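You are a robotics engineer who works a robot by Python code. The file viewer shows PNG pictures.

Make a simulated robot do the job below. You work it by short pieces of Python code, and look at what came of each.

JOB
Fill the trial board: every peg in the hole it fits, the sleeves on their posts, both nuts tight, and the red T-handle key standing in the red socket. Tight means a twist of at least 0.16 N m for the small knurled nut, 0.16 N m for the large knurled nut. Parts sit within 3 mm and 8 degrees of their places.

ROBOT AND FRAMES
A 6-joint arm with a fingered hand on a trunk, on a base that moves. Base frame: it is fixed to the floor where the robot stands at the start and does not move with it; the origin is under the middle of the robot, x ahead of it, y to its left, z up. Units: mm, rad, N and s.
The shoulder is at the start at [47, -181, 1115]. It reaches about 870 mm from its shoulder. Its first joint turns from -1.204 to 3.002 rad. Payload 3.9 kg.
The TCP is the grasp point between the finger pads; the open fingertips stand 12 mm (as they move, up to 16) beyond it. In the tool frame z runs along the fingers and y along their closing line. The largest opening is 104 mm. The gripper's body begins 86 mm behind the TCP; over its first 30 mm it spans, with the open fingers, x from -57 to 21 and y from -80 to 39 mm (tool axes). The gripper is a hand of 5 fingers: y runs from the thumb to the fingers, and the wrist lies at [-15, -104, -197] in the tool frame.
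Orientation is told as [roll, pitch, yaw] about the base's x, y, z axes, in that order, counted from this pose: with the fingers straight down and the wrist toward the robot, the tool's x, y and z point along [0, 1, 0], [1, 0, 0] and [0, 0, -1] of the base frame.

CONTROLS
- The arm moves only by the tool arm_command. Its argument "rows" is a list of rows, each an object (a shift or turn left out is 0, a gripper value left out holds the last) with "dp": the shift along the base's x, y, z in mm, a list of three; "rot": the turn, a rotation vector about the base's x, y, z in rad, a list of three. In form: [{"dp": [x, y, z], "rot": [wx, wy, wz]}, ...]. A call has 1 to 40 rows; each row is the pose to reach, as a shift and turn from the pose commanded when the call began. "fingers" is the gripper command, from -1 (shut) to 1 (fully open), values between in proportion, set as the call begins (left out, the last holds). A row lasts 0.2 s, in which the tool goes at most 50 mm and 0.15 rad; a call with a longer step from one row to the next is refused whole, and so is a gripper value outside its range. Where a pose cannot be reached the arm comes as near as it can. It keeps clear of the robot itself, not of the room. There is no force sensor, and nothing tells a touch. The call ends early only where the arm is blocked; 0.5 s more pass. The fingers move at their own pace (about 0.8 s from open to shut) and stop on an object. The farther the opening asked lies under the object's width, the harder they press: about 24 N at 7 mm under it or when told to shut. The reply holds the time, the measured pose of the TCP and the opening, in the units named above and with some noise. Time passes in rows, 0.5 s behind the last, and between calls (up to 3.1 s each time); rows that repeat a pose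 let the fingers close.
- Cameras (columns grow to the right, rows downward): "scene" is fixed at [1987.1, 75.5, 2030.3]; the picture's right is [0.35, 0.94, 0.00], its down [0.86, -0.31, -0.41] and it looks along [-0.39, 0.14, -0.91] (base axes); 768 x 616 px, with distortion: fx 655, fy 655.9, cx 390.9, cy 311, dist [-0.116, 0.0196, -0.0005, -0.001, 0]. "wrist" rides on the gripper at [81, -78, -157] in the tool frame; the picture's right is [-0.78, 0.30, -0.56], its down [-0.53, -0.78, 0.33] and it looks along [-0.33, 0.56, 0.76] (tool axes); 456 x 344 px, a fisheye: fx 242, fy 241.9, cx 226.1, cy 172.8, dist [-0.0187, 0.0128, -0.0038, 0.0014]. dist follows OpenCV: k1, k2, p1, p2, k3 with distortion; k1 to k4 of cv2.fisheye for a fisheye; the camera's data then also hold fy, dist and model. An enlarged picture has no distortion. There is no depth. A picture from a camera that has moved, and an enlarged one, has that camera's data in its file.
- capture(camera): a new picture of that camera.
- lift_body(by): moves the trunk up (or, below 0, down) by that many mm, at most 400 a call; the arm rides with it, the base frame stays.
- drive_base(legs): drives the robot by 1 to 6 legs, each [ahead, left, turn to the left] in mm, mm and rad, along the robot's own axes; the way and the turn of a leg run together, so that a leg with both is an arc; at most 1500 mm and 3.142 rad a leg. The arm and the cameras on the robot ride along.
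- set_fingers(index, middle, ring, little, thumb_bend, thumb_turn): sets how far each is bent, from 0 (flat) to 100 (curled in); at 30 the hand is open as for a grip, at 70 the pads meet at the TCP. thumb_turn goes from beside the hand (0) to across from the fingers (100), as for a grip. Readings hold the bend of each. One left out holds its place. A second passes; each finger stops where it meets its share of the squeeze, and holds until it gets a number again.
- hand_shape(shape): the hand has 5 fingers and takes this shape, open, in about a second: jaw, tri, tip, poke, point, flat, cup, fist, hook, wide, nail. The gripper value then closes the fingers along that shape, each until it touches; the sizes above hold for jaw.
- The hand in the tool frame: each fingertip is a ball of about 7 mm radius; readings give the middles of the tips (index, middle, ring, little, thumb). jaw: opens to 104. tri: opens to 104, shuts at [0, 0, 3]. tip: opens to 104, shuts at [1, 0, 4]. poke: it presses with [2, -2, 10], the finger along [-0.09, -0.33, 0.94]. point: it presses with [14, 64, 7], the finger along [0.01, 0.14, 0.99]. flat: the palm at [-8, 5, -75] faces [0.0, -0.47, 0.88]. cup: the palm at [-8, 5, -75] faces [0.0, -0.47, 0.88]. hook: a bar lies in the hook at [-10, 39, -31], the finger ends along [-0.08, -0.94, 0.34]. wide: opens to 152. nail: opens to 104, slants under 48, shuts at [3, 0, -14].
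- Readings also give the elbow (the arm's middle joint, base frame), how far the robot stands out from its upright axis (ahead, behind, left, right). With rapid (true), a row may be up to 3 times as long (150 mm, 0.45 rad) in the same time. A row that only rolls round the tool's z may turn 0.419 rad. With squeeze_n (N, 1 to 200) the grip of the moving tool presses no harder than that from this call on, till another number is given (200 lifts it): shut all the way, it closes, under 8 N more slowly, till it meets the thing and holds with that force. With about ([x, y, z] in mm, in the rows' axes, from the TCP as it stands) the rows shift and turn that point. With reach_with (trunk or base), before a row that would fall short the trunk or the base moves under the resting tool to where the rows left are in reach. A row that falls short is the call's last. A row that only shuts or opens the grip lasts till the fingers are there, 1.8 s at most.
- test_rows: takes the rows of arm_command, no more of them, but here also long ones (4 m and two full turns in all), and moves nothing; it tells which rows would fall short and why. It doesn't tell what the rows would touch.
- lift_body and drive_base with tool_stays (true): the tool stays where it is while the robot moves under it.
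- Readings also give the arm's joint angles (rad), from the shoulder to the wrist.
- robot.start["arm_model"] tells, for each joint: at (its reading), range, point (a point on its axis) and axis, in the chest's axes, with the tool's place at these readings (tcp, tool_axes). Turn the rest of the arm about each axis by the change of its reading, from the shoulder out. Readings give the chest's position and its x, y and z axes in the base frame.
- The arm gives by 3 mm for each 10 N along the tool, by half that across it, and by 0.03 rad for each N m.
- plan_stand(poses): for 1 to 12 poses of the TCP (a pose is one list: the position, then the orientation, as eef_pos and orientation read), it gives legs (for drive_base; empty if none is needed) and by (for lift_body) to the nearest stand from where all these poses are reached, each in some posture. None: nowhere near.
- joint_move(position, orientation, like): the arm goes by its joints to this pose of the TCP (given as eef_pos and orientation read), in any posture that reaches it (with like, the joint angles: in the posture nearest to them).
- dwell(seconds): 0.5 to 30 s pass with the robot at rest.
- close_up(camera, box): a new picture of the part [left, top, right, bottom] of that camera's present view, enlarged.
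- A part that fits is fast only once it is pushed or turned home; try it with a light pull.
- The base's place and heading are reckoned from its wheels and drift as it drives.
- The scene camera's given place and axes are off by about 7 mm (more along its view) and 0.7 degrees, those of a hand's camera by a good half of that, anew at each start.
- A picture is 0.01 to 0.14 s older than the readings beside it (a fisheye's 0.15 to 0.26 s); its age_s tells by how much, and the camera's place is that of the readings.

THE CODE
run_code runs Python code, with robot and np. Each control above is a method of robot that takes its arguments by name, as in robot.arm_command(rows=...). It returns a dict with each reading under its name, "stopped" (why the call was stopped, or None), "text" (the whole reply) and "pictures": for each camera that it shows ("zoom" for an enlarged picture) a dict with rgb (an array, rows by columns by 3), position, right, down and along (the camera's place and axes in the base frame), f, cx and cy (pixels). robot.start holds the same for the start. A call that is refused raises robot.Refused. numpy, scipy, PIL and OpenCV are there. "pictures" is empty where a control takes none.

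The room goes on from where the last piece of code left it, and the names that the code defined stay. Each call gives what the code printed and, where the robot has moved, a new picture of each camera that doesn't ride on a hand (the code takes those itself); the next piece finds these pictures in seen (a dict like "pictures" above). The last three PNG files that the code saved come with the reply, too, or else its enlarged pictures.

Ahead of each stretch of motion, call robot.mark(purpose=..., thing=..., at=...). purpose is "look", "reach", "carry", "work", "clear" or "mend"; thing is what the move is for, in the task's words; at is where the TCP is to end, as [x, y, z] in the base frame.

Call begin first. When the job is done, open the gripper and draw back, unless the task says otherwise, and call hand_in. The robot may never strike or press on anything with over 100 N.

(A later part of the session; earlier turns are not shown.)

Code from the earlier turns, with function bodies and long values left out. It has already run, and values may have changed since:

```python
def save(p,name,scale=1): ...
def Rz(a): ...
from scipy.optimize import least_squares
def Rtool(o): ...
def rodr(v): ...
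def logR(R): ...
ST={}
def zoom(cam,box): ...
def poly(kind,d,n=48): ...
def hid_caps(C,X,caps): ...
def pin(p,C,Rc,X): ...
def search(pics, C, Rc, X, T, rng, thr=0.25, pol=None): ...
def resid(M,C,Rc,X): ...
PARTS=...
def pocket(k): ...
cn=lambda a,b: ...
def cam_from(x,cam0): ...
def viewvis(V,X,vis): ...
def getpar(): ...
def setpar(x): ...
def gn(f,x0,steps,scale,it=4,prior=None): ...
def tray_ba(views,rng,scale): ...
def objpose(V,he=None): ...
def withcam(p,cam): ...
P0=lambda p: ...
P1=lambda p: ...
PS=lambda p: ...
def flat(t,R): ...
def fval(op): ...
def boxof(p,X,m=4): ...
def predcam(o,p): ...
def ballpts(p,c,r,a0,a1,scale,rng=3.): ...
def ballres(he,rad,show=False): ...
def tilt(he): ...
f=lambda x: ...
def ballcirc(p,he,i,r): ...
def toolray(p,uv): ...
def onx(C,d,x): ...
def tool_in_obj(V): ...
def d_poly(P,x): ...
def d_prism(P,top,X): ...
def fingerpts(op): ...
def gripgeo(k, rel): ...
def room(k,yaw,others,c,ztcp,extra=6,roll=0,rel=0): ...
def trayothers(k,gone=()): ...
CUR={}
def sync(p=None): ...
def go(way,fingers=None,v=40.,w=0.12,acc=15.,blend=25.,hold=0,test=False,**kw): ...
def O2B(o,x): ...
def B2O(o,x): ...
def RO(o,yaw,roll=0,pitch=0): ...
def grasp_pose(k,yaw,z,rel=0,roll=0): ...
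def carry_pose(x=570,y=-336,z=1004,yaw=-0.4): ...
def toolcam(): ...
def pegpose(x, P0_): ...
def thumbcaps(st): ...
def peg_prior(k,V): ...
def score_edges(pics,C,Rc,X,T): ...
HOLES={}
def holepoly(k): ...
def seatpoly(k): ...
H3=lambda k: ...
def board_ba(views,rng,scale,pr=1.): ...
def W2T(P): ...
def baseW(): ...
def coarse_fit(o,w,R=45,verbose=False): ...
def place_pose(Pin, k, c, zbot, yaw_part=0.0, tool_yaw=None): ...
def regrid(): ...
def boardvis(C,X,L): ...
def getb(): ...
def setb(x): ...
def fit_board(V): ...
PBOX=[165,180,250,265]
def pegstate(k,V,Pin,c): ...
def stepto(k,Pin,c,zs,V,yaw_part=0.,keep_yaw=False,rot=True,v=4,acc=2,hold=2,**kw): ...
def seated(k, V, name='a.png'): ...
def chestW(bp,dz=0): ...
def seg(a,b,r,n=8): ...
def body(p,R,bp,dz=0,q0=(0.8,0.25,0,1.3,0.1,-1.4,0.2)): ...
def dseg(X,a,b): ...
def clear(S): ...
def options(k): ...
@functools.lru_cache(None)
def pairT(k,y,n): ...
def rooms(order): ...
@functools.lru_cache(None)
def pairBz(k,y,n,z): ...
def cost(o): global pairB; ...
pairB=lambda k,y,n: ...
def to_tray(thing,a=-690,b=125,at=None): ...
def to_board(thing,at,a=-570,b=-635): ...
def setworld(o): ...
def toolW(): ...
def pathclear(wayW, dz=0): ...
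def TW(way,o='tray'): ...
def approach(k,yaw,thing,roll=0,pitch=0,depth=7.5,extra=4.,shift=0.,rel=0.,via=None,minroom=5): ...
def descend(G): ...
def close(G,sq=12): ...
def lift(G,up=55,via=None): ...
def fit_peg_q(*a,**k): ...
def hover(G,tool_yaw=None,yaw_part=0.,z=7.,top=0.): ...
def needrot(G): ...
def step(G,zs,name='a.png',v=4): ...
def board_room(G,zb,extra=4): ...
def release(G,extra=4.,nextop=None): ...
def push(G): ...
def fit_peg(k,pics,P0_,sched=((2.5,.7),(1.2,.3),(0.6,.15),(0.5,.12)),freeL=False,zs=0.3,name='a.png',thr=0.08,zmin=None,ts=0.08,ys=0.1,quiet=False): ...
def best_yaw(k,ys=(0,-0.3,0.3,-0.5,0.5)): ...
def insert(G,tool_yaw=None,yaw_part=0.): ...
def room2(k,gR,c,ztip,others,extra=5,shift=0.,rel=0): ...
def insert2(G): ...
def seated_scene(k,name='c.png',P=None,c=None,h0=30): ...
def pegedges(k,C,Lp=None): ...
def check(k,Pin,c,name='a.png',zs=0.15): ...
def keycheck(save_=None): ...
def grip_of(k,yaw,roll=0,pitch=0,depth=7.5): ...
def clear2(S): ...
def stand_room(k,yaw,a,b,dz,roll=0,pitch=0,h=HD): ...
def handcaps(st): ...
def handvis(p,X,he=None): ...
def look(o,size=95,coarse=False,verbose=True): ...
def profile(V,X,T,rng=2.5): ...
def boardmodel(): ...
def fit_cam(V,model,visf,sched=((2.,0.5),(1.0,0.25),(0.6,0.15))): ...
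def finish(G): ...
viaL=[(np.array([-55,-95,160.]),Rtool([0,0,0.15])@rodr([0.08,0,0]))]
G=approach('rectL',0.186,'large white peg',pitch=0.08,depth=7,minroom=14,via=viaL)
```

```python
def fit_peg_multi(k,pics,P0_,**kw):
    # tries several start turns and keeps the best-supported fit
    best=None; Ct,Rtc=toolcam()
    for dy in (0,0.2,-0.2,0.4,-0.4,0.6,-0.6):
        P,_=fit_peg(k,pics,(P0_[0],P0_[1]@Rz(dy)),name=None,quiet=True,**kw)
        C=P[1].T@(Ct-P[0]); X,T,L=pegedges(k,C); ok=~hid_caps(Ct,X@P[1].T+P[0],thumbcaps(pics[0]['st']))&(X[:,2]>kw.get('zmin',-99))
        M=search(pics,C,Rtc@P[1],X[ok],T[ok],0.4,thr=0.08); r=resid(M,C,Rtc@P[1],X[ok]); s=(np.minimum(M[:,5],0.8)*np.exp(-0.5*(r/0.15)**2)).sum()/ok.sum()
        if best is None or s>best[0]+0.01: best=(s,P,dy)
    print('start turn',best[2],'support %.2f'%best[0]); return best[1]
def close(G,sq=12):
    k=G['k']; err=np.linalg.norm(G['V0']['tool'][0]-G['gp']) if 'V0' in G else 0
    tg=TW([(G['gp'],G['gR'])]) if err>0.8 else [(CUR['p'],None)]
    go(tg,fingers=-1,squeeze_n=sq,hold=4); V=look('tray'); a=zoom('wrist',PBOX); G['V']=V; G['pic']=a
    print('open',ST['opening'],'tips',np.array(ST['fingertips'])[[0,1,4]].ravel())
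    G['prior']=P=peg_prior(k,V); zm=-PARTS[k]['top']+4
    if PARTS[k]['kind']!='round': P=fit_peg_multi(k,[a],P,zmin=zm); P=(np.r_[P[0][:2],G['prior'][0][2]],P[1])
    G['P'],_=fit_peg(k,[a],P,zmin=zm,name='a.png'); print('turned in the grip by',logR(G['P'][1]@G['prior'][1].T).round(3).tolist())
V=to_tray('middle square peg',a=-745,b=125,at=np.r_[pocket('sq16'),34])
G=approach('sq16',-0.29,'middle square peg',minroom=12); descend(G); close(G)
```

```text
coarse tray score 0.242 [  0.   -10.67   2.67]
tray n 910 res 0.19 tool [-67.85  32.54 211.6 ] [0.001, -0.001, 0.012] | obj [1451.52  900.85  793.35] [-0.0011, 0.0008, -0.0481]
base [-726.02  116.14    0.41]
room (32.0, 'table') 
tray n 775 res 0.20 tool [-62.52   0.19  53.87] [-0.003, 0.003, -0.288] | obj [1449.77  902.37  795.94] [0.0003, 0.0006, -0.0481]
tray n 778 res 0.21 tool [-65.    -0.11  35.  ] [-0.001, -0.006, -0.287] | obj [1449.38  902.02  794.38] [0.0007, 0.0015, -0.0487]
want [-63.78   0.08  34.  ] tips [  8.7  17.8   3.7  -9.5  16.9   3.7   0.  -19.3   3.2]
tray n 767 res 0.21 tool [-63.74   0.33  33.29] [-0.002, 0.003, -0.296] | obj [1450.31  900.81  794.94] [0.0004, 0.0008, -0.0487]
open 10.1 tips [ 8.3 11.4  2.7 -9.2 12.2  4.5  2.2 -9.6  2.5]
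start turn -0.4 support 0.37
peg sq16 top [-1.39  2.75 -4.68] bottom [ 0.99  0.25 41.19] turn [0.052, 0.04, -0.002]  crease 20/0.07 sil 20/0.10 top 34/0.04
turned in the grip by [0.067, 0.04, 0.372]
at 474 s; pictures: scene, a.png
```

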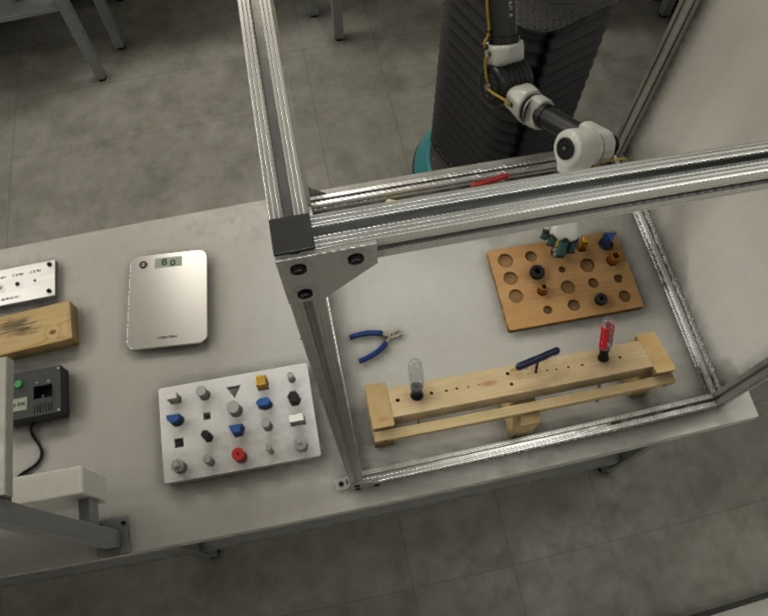

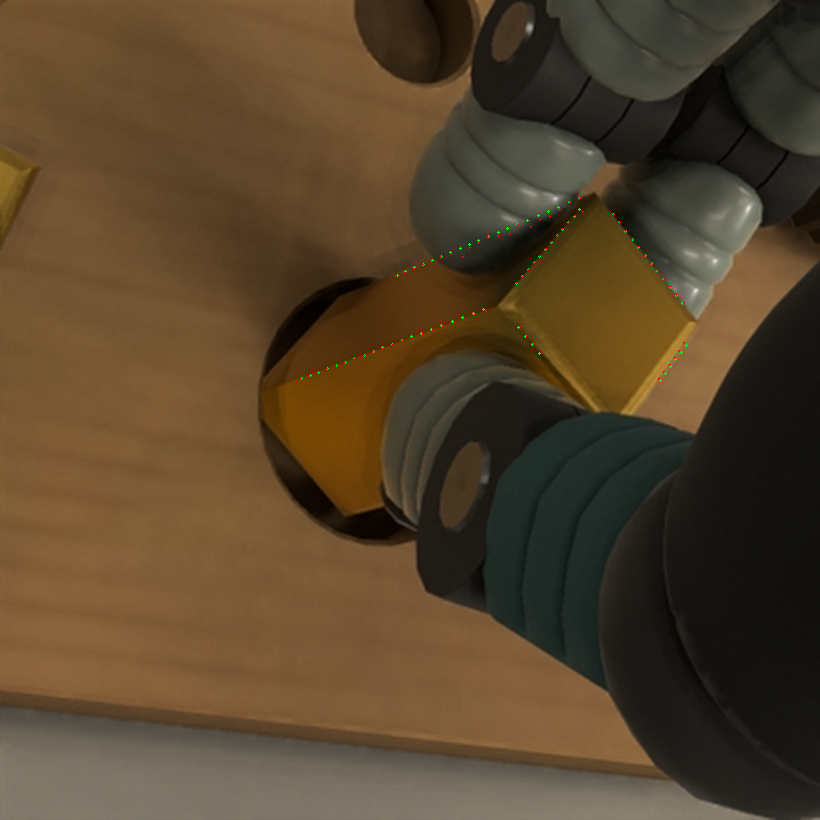

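```python
lift(G); V=to_board(G['thing'],np.r_[HOLES['sq16']['c'],26],a=-560,b=-645); keycheck()
a=zoom('wrist',PBOX); P=fit_peg_multi('sq16',[a],G['P']); G['P']=(np.r_[P[0][:2],G['P'][0][2]],P[1])
hover(G)
```

```text
room on the way up (42.0, 'table')
peg sq16 top [-1.88  2.12 -4.6 ] bottom [-0.16  0.35 41.33] turn [-0.019, -0.011, -0.072]  bot 24/0.04 crease 26/0.03 sil 23/0.08 top 38/0.05
open 9.8
coarse board score 0.239 [-0.01 12.   -3.33]
board n 580 res 0.10 tool [-100.08  -15.21  200.  ] [0.006, 0.001, 0.007] | obj [1611.99  170.69  803.7 ] [-0.0023, 0.0008, -0.0485]
base [-569.6  -655.16    0.41]
key: red px 6605 6599 shared 6582
start turn 0 support 0.46
peg sq16 top [-1.94  1.4  -4.59] bottom [-1.23  0.75 41.4 ] turn [-0.001, -0.001, 0.0]  bot 24/0.06 crease 26/0.03 sil 26/0.07 top 38/0.09
peg sq16 top [-1.93  1.29 -4.56] bottom [-1.54  1.04 41.43] turn [-0.009, -0.007, 0.011]  bot 24/0.07 crease 26/0.03 sil 26/0.12 top 37/0.08
  board n 562 res 0.06 tool [  16.85 -115.84   50.33] [-0.017, -0.013, 0.3] open 10.2
  -> sq16 bottom off [-1.94 -1.51  8.94] top off [-2.38 -1.25 54.94] yaw -0.013
at 490 s; pictures: scene, b.png, a.png
```

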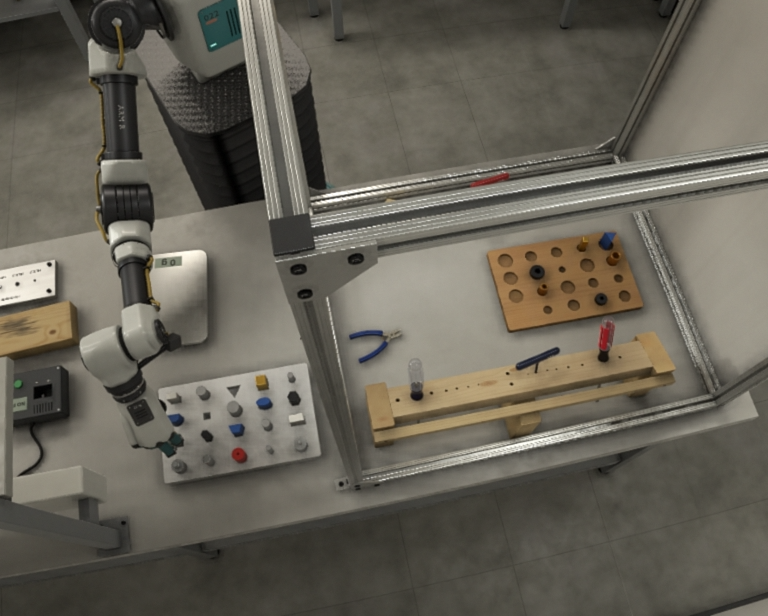

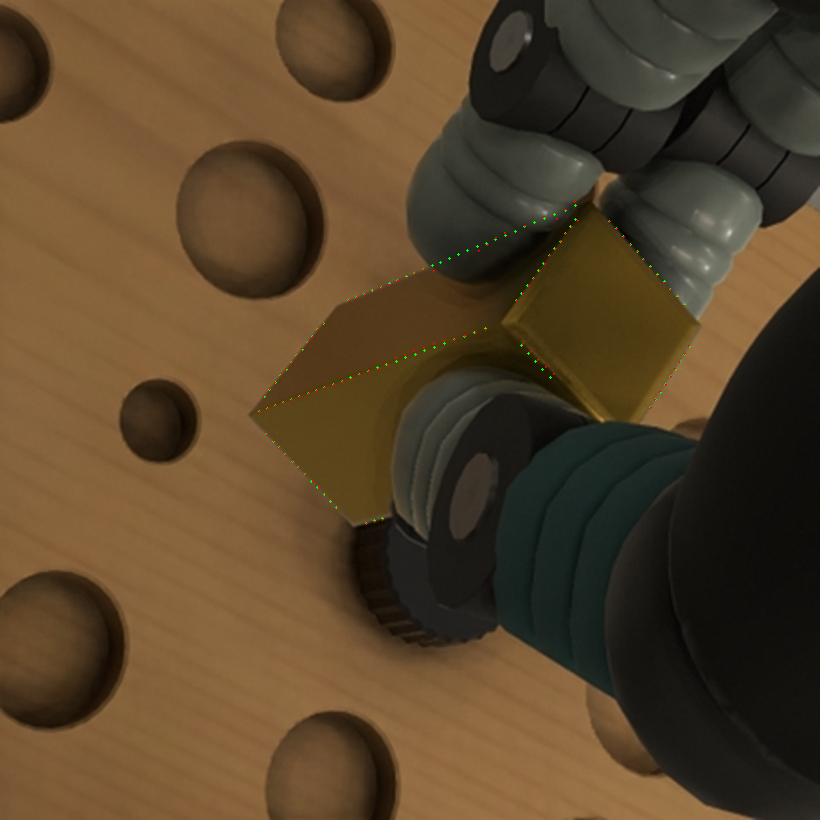

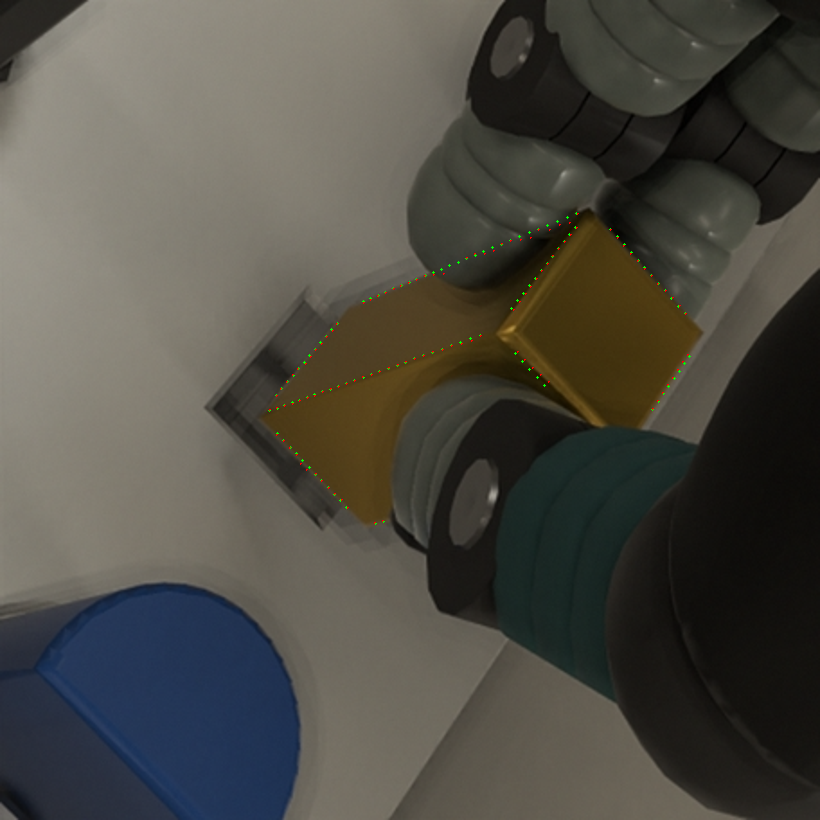

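```python
ok=False; G['op']+=1.5
if insert2(G): ok=finish(G); print(ok)
if ok:
    V=to_tray('small square peg',a=-745,b=125,at=np.r_[pocket('sq12'),34])
    G=approach('sq12',-0.24,'small square peg',minroom=12,extra=5); descend(G); close(G,sq=10)
```

```text
peg sq16 top [-1.94  1.22 -4.55] bottom [-1.64  0.91 41.45] turn [0.002, -0.002, 0.006]  crease 24/0.04 sil 20/0.14 top 20/0.12
  board n 558 res 0.06 tool [  19.12 -115.46   39.98] [-0.011, -0.002, 0.312] open 10.2
  -> sq16 bottom off [-0.22 -1.16 -1.44] top off [-0.1  -0.89 44.56] yaw -0.007
push to -8.0 (np.float64(-0.6629999147726462), 'nutL')
peg sq16 top [-2.13  1.15 -4.55] bottom [-2.03  0.67 41.45] turn [0.004, -0.004, 0.007]  crease 21/0.14 sil 20/0.05 top 18/0.16
  board n 557 res 0.05 tool [  20.27 -114.12   34.53] [-0.012, -0.001, 0.311] open 10.2
  -> sq16 bottom off [ 0.77 -0.3  -6.89] top off [ 1.04  0.25 39.11] yaw -0.015
open 22.2 [  8.8  17.7   3.5  -7.4  17.4   4.6   0.3 -19.3   3.1]
board n 628 res 0.09 tool [-100.01  -20.16  200.82] [0.003, -0.008, 0.005] | obj [1611.99  172.53  803.18] [-0.0009, 0.0055, -0.0473]
scene: top of sq16 at 29.0 score 0.37
True
coarse tray score 0.239 [  0. -14.   8.]
tray n 778 res 0.16 tool [-88.54  63.43 209.87] [0.002, -0.006, 0.03] | obj [1452.62  908.2   793.76] [-0.0003, 0.0049, -0.0497]
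base [-743.95  134.07    0.43]
room (32.0, 'table') 
tray n 539 res 0.18 tool [-62.56  58.74  55.09] [-0.002, 0.003, -0.237] | obj [1451.79  906.84  794.77] [0.0014, 0.0008, -0.0495]
tray n 533 res 0.18 tool [-65.27  58.38  33.29] [-0.002, 0.002, -0.238] | obj [1452.46  906.61  794.25] [0.001, 0.0037, -0.0486]
want [-64.08  58.15  34.  ] tips [  9.   16.4   4.1  -8.7  15.4   3.4   0.2 -15.9   2.4]
tray n 520 res 0.18 tool [-63.82  57.63  32.95] [-0.001, -0.005, -0.247] | obj [1452.51  906.57  794.57] [-0.0005, 0.0036, -0.0479]
open 6.5 tips [ 7.9  5.8  3.2 -8.8  9.3  3.8  1.6 -9.6  1.9]
start turn -0.4 support 0.35
peg sq12 top [-1.39  1.77 -5.04] bottom [-2.32  1.65 40.95] turn [-0.001, -0.001, -0.004]  crease 20/0.06 sil 15/0.12 top 34/0.05
turned in the grip by [-0.007, -0.023, 0.473]
at 511 s; pictures: scene, b.png, c.png, a.png
```

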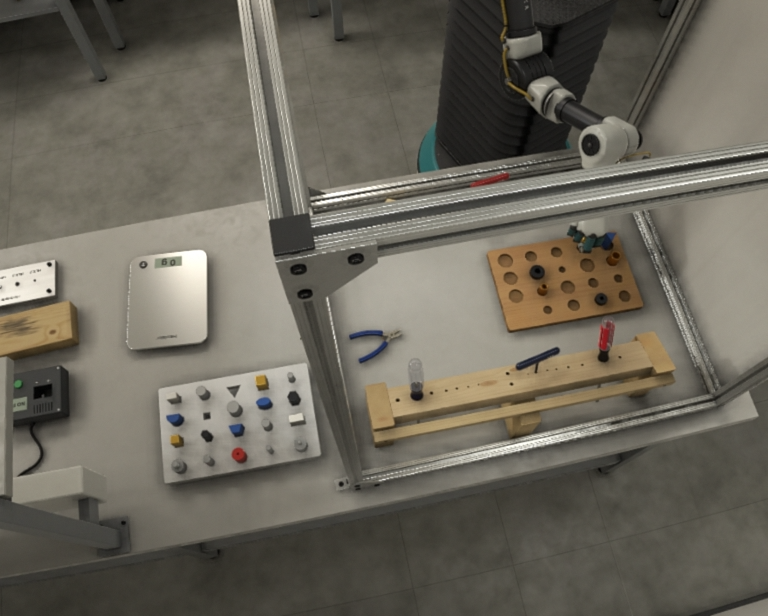

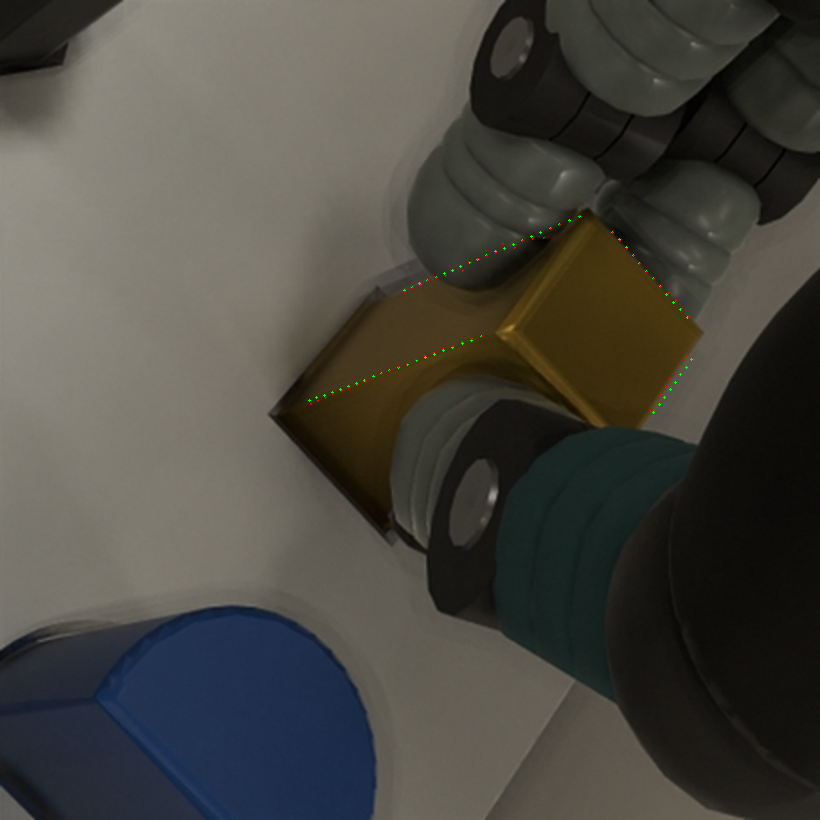

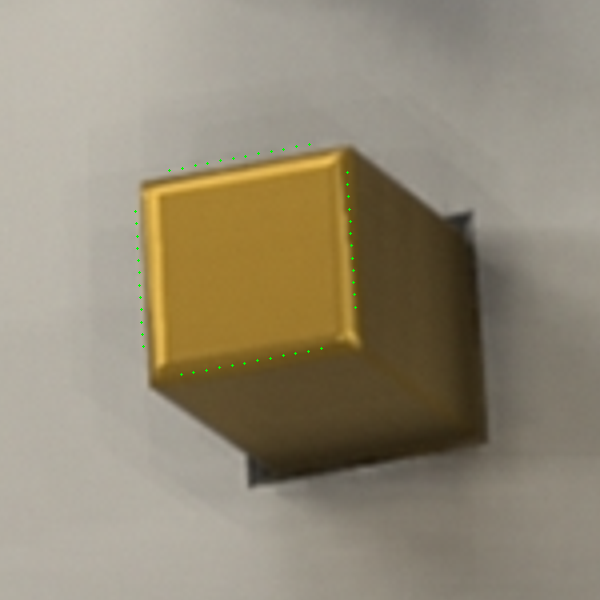

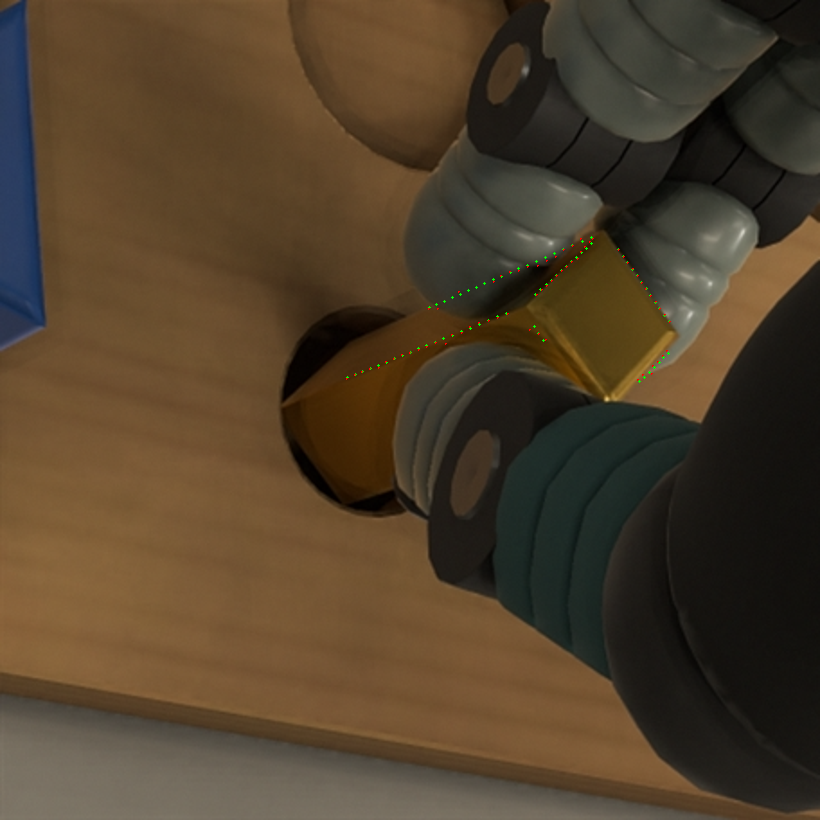

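```python
lift(G); V=to_board(G['thing'],np.r_[HOLES['sq12']['c'],26],a=-565,b=-640); keycheck()
a=zoom('wrist',PBOX); P=fit_peg_multi('sq12',[a],G['P']); G['P']=(np.r_[P[0][:2],G['P'][0][2]],P[1])
hover(G)
```

```text
room on the way up (42.0, 'table')
peg sq12 top [-1.51  1.89 -5.05] bottom [-2.19 -1.23 40.84] turn [0.066, 0.006, -0.03]  bot 24/0.04 crease 26/0.10 sil 28/0.08 top 33/0.06
open 6.0
coarse board score 0.241 [  0.    10.   -12.67]
board n 560 res 0.10 tool [-101.07   -4.76  202.83] [0.006, -0.003, 0.011] | obj [1610.74  168.27  802.01] [-0.0018, 0.0035, -0.0454]
base [-574.83 -650.16    0.41]
key: red px 6605 6597 shared 6581
start turn 0 support 0.46
peg sq12 top [-1.37  0.85 -5.04] bottom [-2.49 -1.08 40.91] turn [-0.0, -0.0, -0.001]  bot 24/0.04 crease 26/0.07 sil 25/0.07 top 34/0.04
peg sq12 top [-1.44  0.85 -5.03] bottom [-2.71 -0.96 40.92] turn [-0.002, -0.002, -0.018]  bot 24/0.02 crease 22/0.04 sil 22/0.14 top 35/0.07
  board n 521 res 0.06 tool [-23.16 -56.7   48.28] [0.025, -0.037, 0.399] open 5.3
  -> sq12 bottom off [ 0.03 -0.04  7.29] top off [ 0.11  0.11 53.29] yaw 0.018
at 526 s; pictures: scene, b.png, a.png
```

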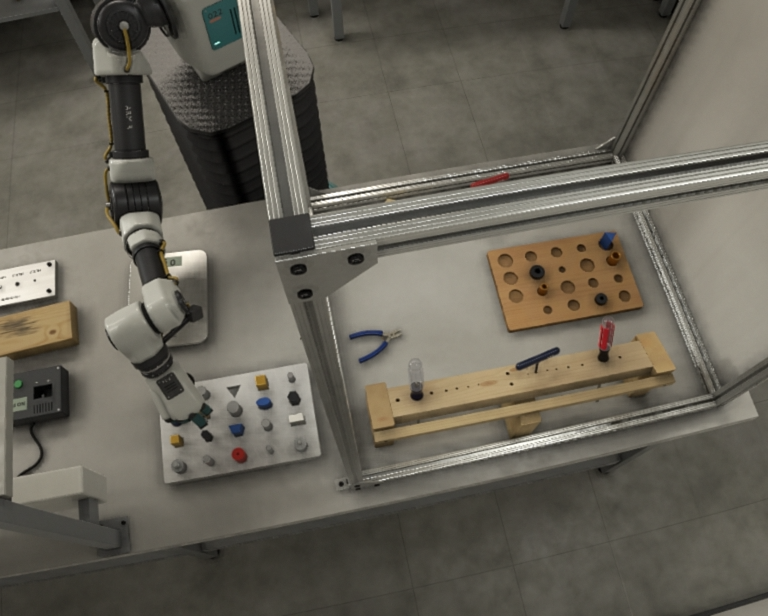

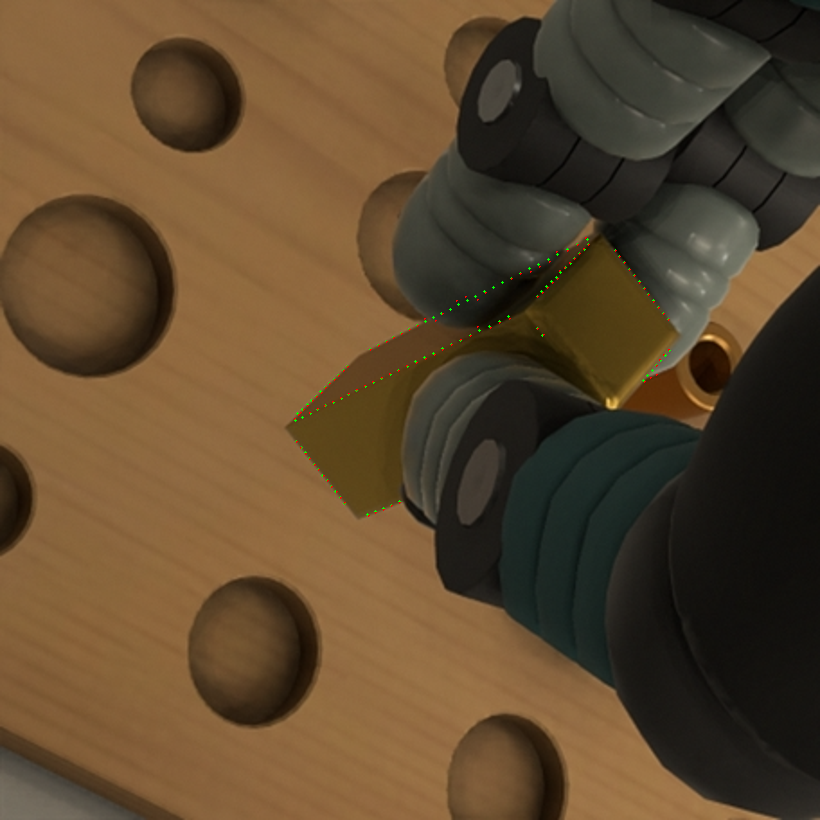

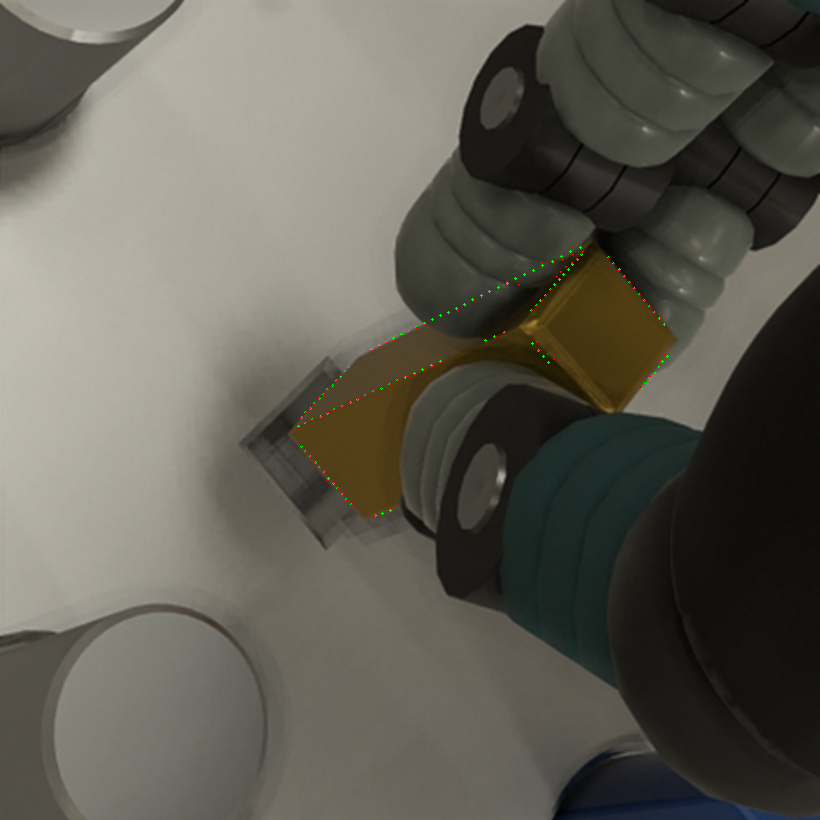

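```python
ok=False; G['op']+=2
if insert2(G): ok=finish(G); print(ok)
if ok:
    V=to_tray('triangle peg',a=-745,b=135,at=np.r_[pocket('tri'),34])
    G=approach('tri',-0.239,'triangle peg',roll=0.17,depth=8,minroom=15,extra=6); descend(G); close(G,sq=12)
```

```text
peg sq12 top [-1.39  0.87 -5.02] bottom [-2.71 -0.98 40.92] turn [0.001, -0.001, 0.002]  crease 20/0.04 sil 18/0.12 top 30/0.04
  board n 504 res 0.05 tool [-23.48 -56.97  39.76] [0.028, -0.036, 0.381] open 5.3
  -> sq12 bottom off [-0.39 -0.26 -1.23] top off [-0.22 -0.13 44.77] yaw -0.001
push to -8.0 (np.float64(-1.739625483956483), 'hex15')
peg sq12 top [-1.42  0.89 -5.02] bottom [-2.57 -0.86 40.94] turn [-0.003, 0.003, 0.013]  crease 20/0.12 sil 14/0.23 top 31/0.05
  board n 505 res 0.05 tool [-22.98 -57.47  33.96] [0.027, -0.037, 0.381] open 5.3
  -> sq12 bottom off [ 0.23 -0.59 -7.03] top off [ 0.31 -0.65 38.97] yaw -0.014
open 19.3 [  9.3  16.    4.   -8.6  16.7   2.8   0.  -17.1   2.8]
board n 569 res 0.10 tool [-102.53  -12.9   201.45] [0.005, -0.011, 0.003] | obj [1611.88  167.42  803.88] [-0.0011, 0.0035, -0.0436]
scene: top of sq12 at 28.0 score 0.37
True
coarse tray score 0.243 [  0.   -10.67   2.  ]
tray n 823 res 0.20 tool [-71.37  63.81 210.82] [-0.003, -0.004, 0.021] | obj [1451.89  896.33  794.24] [0.0023, 0.0003, -0.049]
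base [-725.72  139.13    0.43]
room (21.0, 'panel') 
tray n 291 res 0.18 tool [-63.12 113.87  55.82] [0.169, 0.002, -0.239] | obj [1451.41  896.77  794.23] [0.0002, -0.0, -0.0532]
tray n 287 res 0.11 tool [-64.63 115.03  32.  ] [0.169, -0.001, -0.24] | obj [1452.65  896.01  794.87] [0.0002, 0.0022, -0.0485]
want [-63.83 115.24  33.45] tips [  8.6  18.2   4.1  -9.1  18.6   3.7  -0.7 -17.2   3. ]
tray n 270 res 0.16 tool [-64.17 115.53  34.86] [0.177, 0.003, -0.239] | obj [1451.36  895.38  793.65] [-0.0011, 0.0013, -0.0518]
open 4.9 tips [  9.5   9.4   4.6  -9.1  11.5   5.2   0.3 -12.    2.6]
start turn -0.2 support 0.44
peg tri top [ 1.56  0.72 -3.03] bottom [-8.94  2.96 41.7 ] turn [-0.018, -0.017, -0.073]  sil 20/0.01 top 23/0.25
turned in the grip by [-0.057, -0.052, 0.05]
at 547 s; pictures: scene, b.png, c.png, a.png
```

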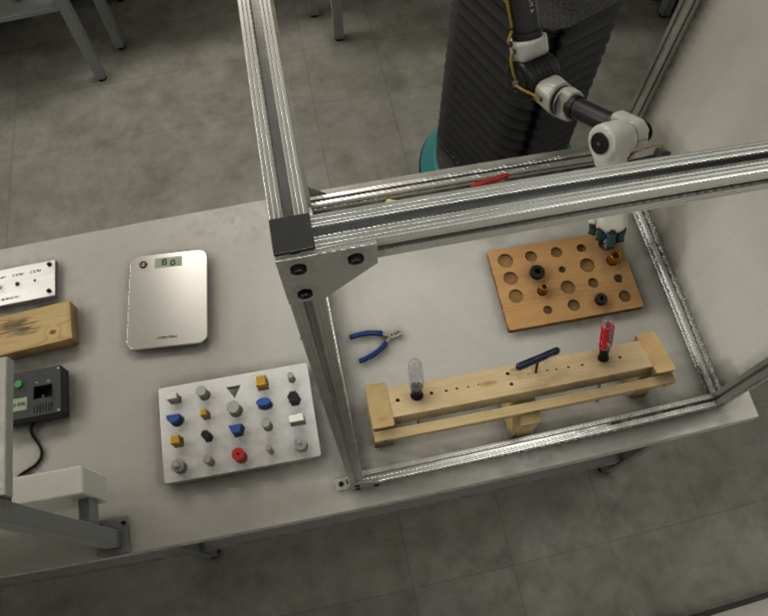

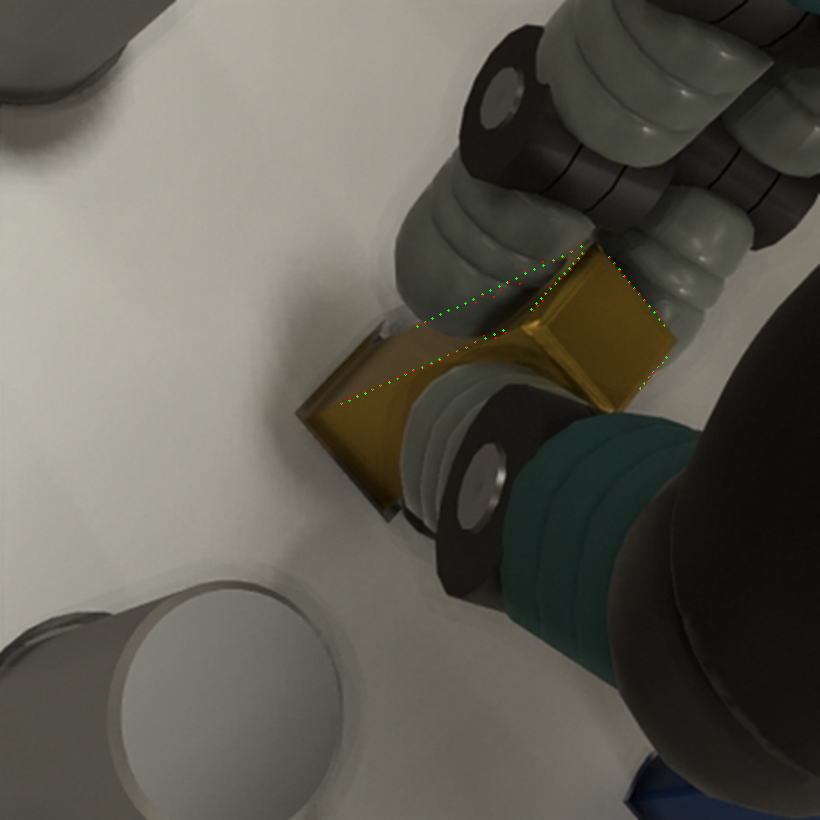

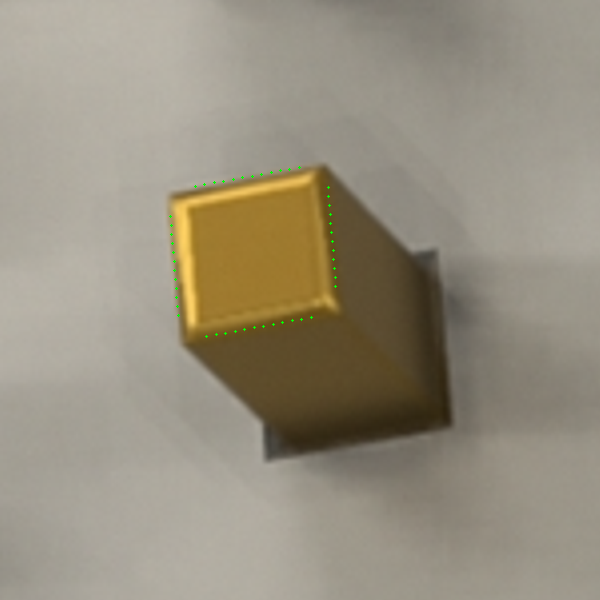

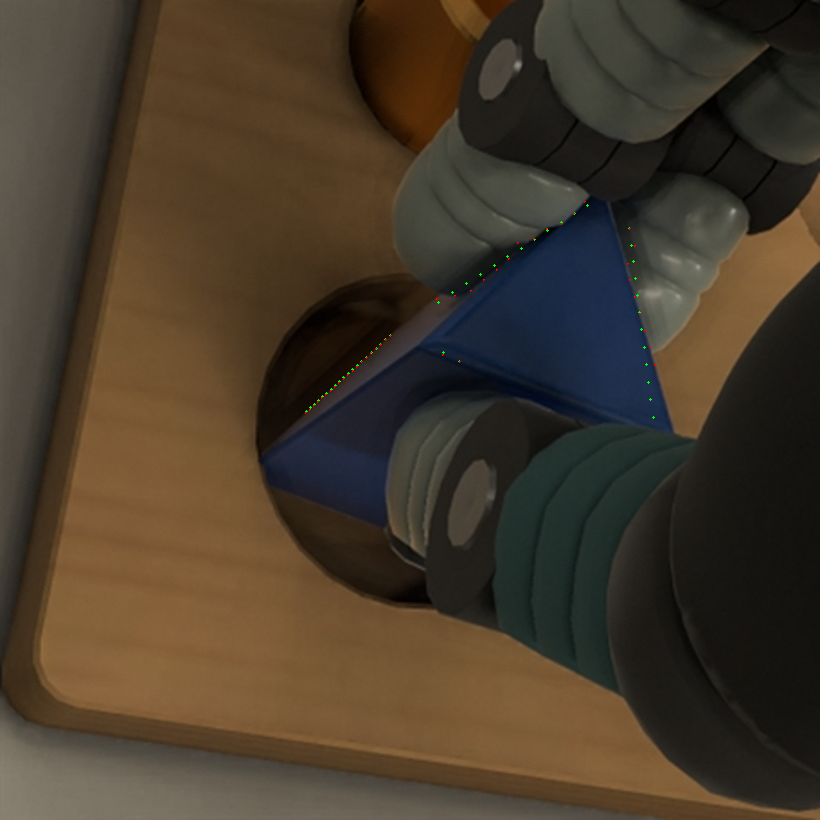

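```python
def init_by_points(k,p,P0_,pts,scale=1.8):
    Ct,Rtc=toolcam(); Xs=np.array([x for x,_ in pts],float); uv=(np.array([u for _,u in pts],float)+0.5)/scale-0.5
    def f(x):
        t,R=pegpose(x,P0_); return np.r_[(pin(p,Ct,Rtc,Xs@R.T+t)-uv).ravel(),x[2]/0.1,x[3:5]/0.05]
    s=least_squares(f,np.zeros(6)); print(s.x.round(3).tolist(),np.abs(s.fun).max().round(1)); return pegpose(s.x,P0_)
Pt=poly('tri',[26.])
P=init_by_points('tri',G['pic'],G['prior'],[(np.r_[Pt[0],-.7],(606,196)),(np.r_[Pt[1],-.7],(419,346)),(np.r_[Pt[2],-.7],(677,444)),(np.r_[Pt[1],-45.3],(260,460))])
G['P'],_=fit_peg('tri',[G['pic']],P,zmin=-34,sched=((0.8,.25),(0.6,.15),(0.4,.1)),name='a.png'); print(logR(G['P'][1]@G['prior'][1].T))
```

```text
[-0.324, 1.656, 0.125, 0.022, 0.011, -0.062] 10.5
peg tri top [ 0.45  1.02 -2.89] bottom [-5.03 -2.7  42.63] turn [0.069, 0.045, 0.035]  crease 20/0.05 sil 20/0.14 top 27/0.15
[ 0.09  0.06 -0.03]
at 547 s; pictures: a.png
```

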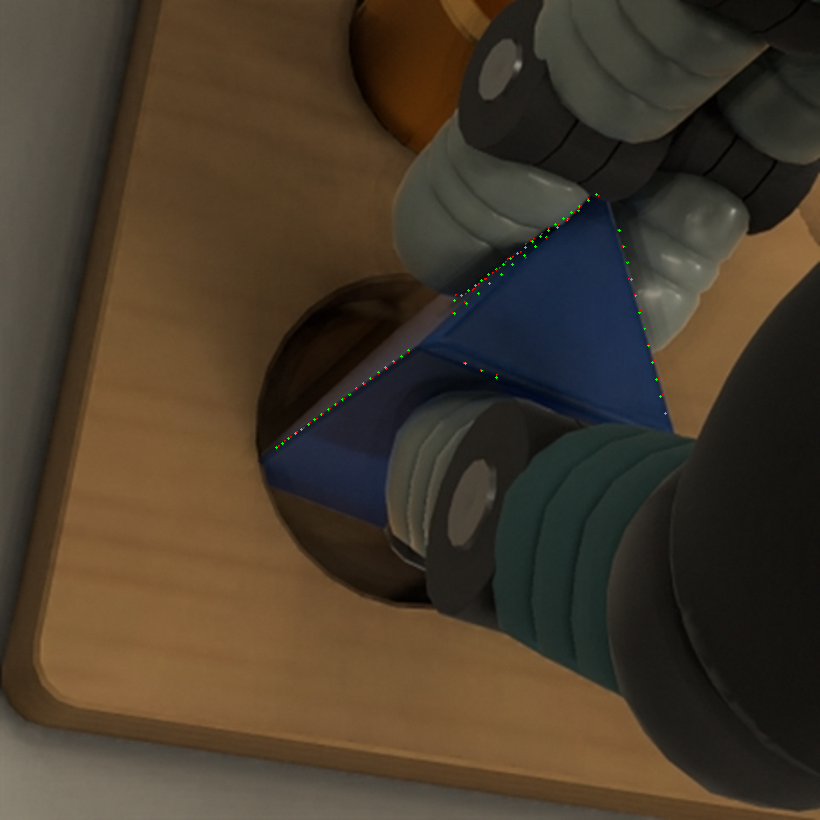

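```python
lift(G); V=to_board(G['thing'],np.r_[HOLES['tri']['c'],26],a=-570,b=-635)
a=zoom('wrist',PBOX); P,_=fit_peg('tri',[a],G['P'],name='a.png'); save(a,'c.png',2.2)
```

```text
room on the way up (23.0, 'panel')
peg tri top [ 0.3   1.61 -2.89] bottom [-5.03 -0.78 42.73] turn [-0.035, -0.0, 0.051]  bot 8/0.10 crease 20/0.25 sil 24/0.16 top 27/0.18
open 3.6
coarse board score 0.241 [ 0.   17.33 -8.67]
board n 452 res 0.10 tool [-119.12   13.87  201.37] [-0.002, -0.001, 0.017] | obj [1617.5   160.36  802.95] [0.0003, 0.0021, -0.0471]
base [-594.62 -627.78    0.41]
peg tri top [ 0.16  1.91 -2.88] bottom [-6.77 -0.43 42.53] turn [0.003, -0.034, -0.032]  bot 7/0.06 crease 13/0.36 sil 24/0.16 top 34/0.09
at 560 s; pictures: scene, b.png, a.png, c.png
```

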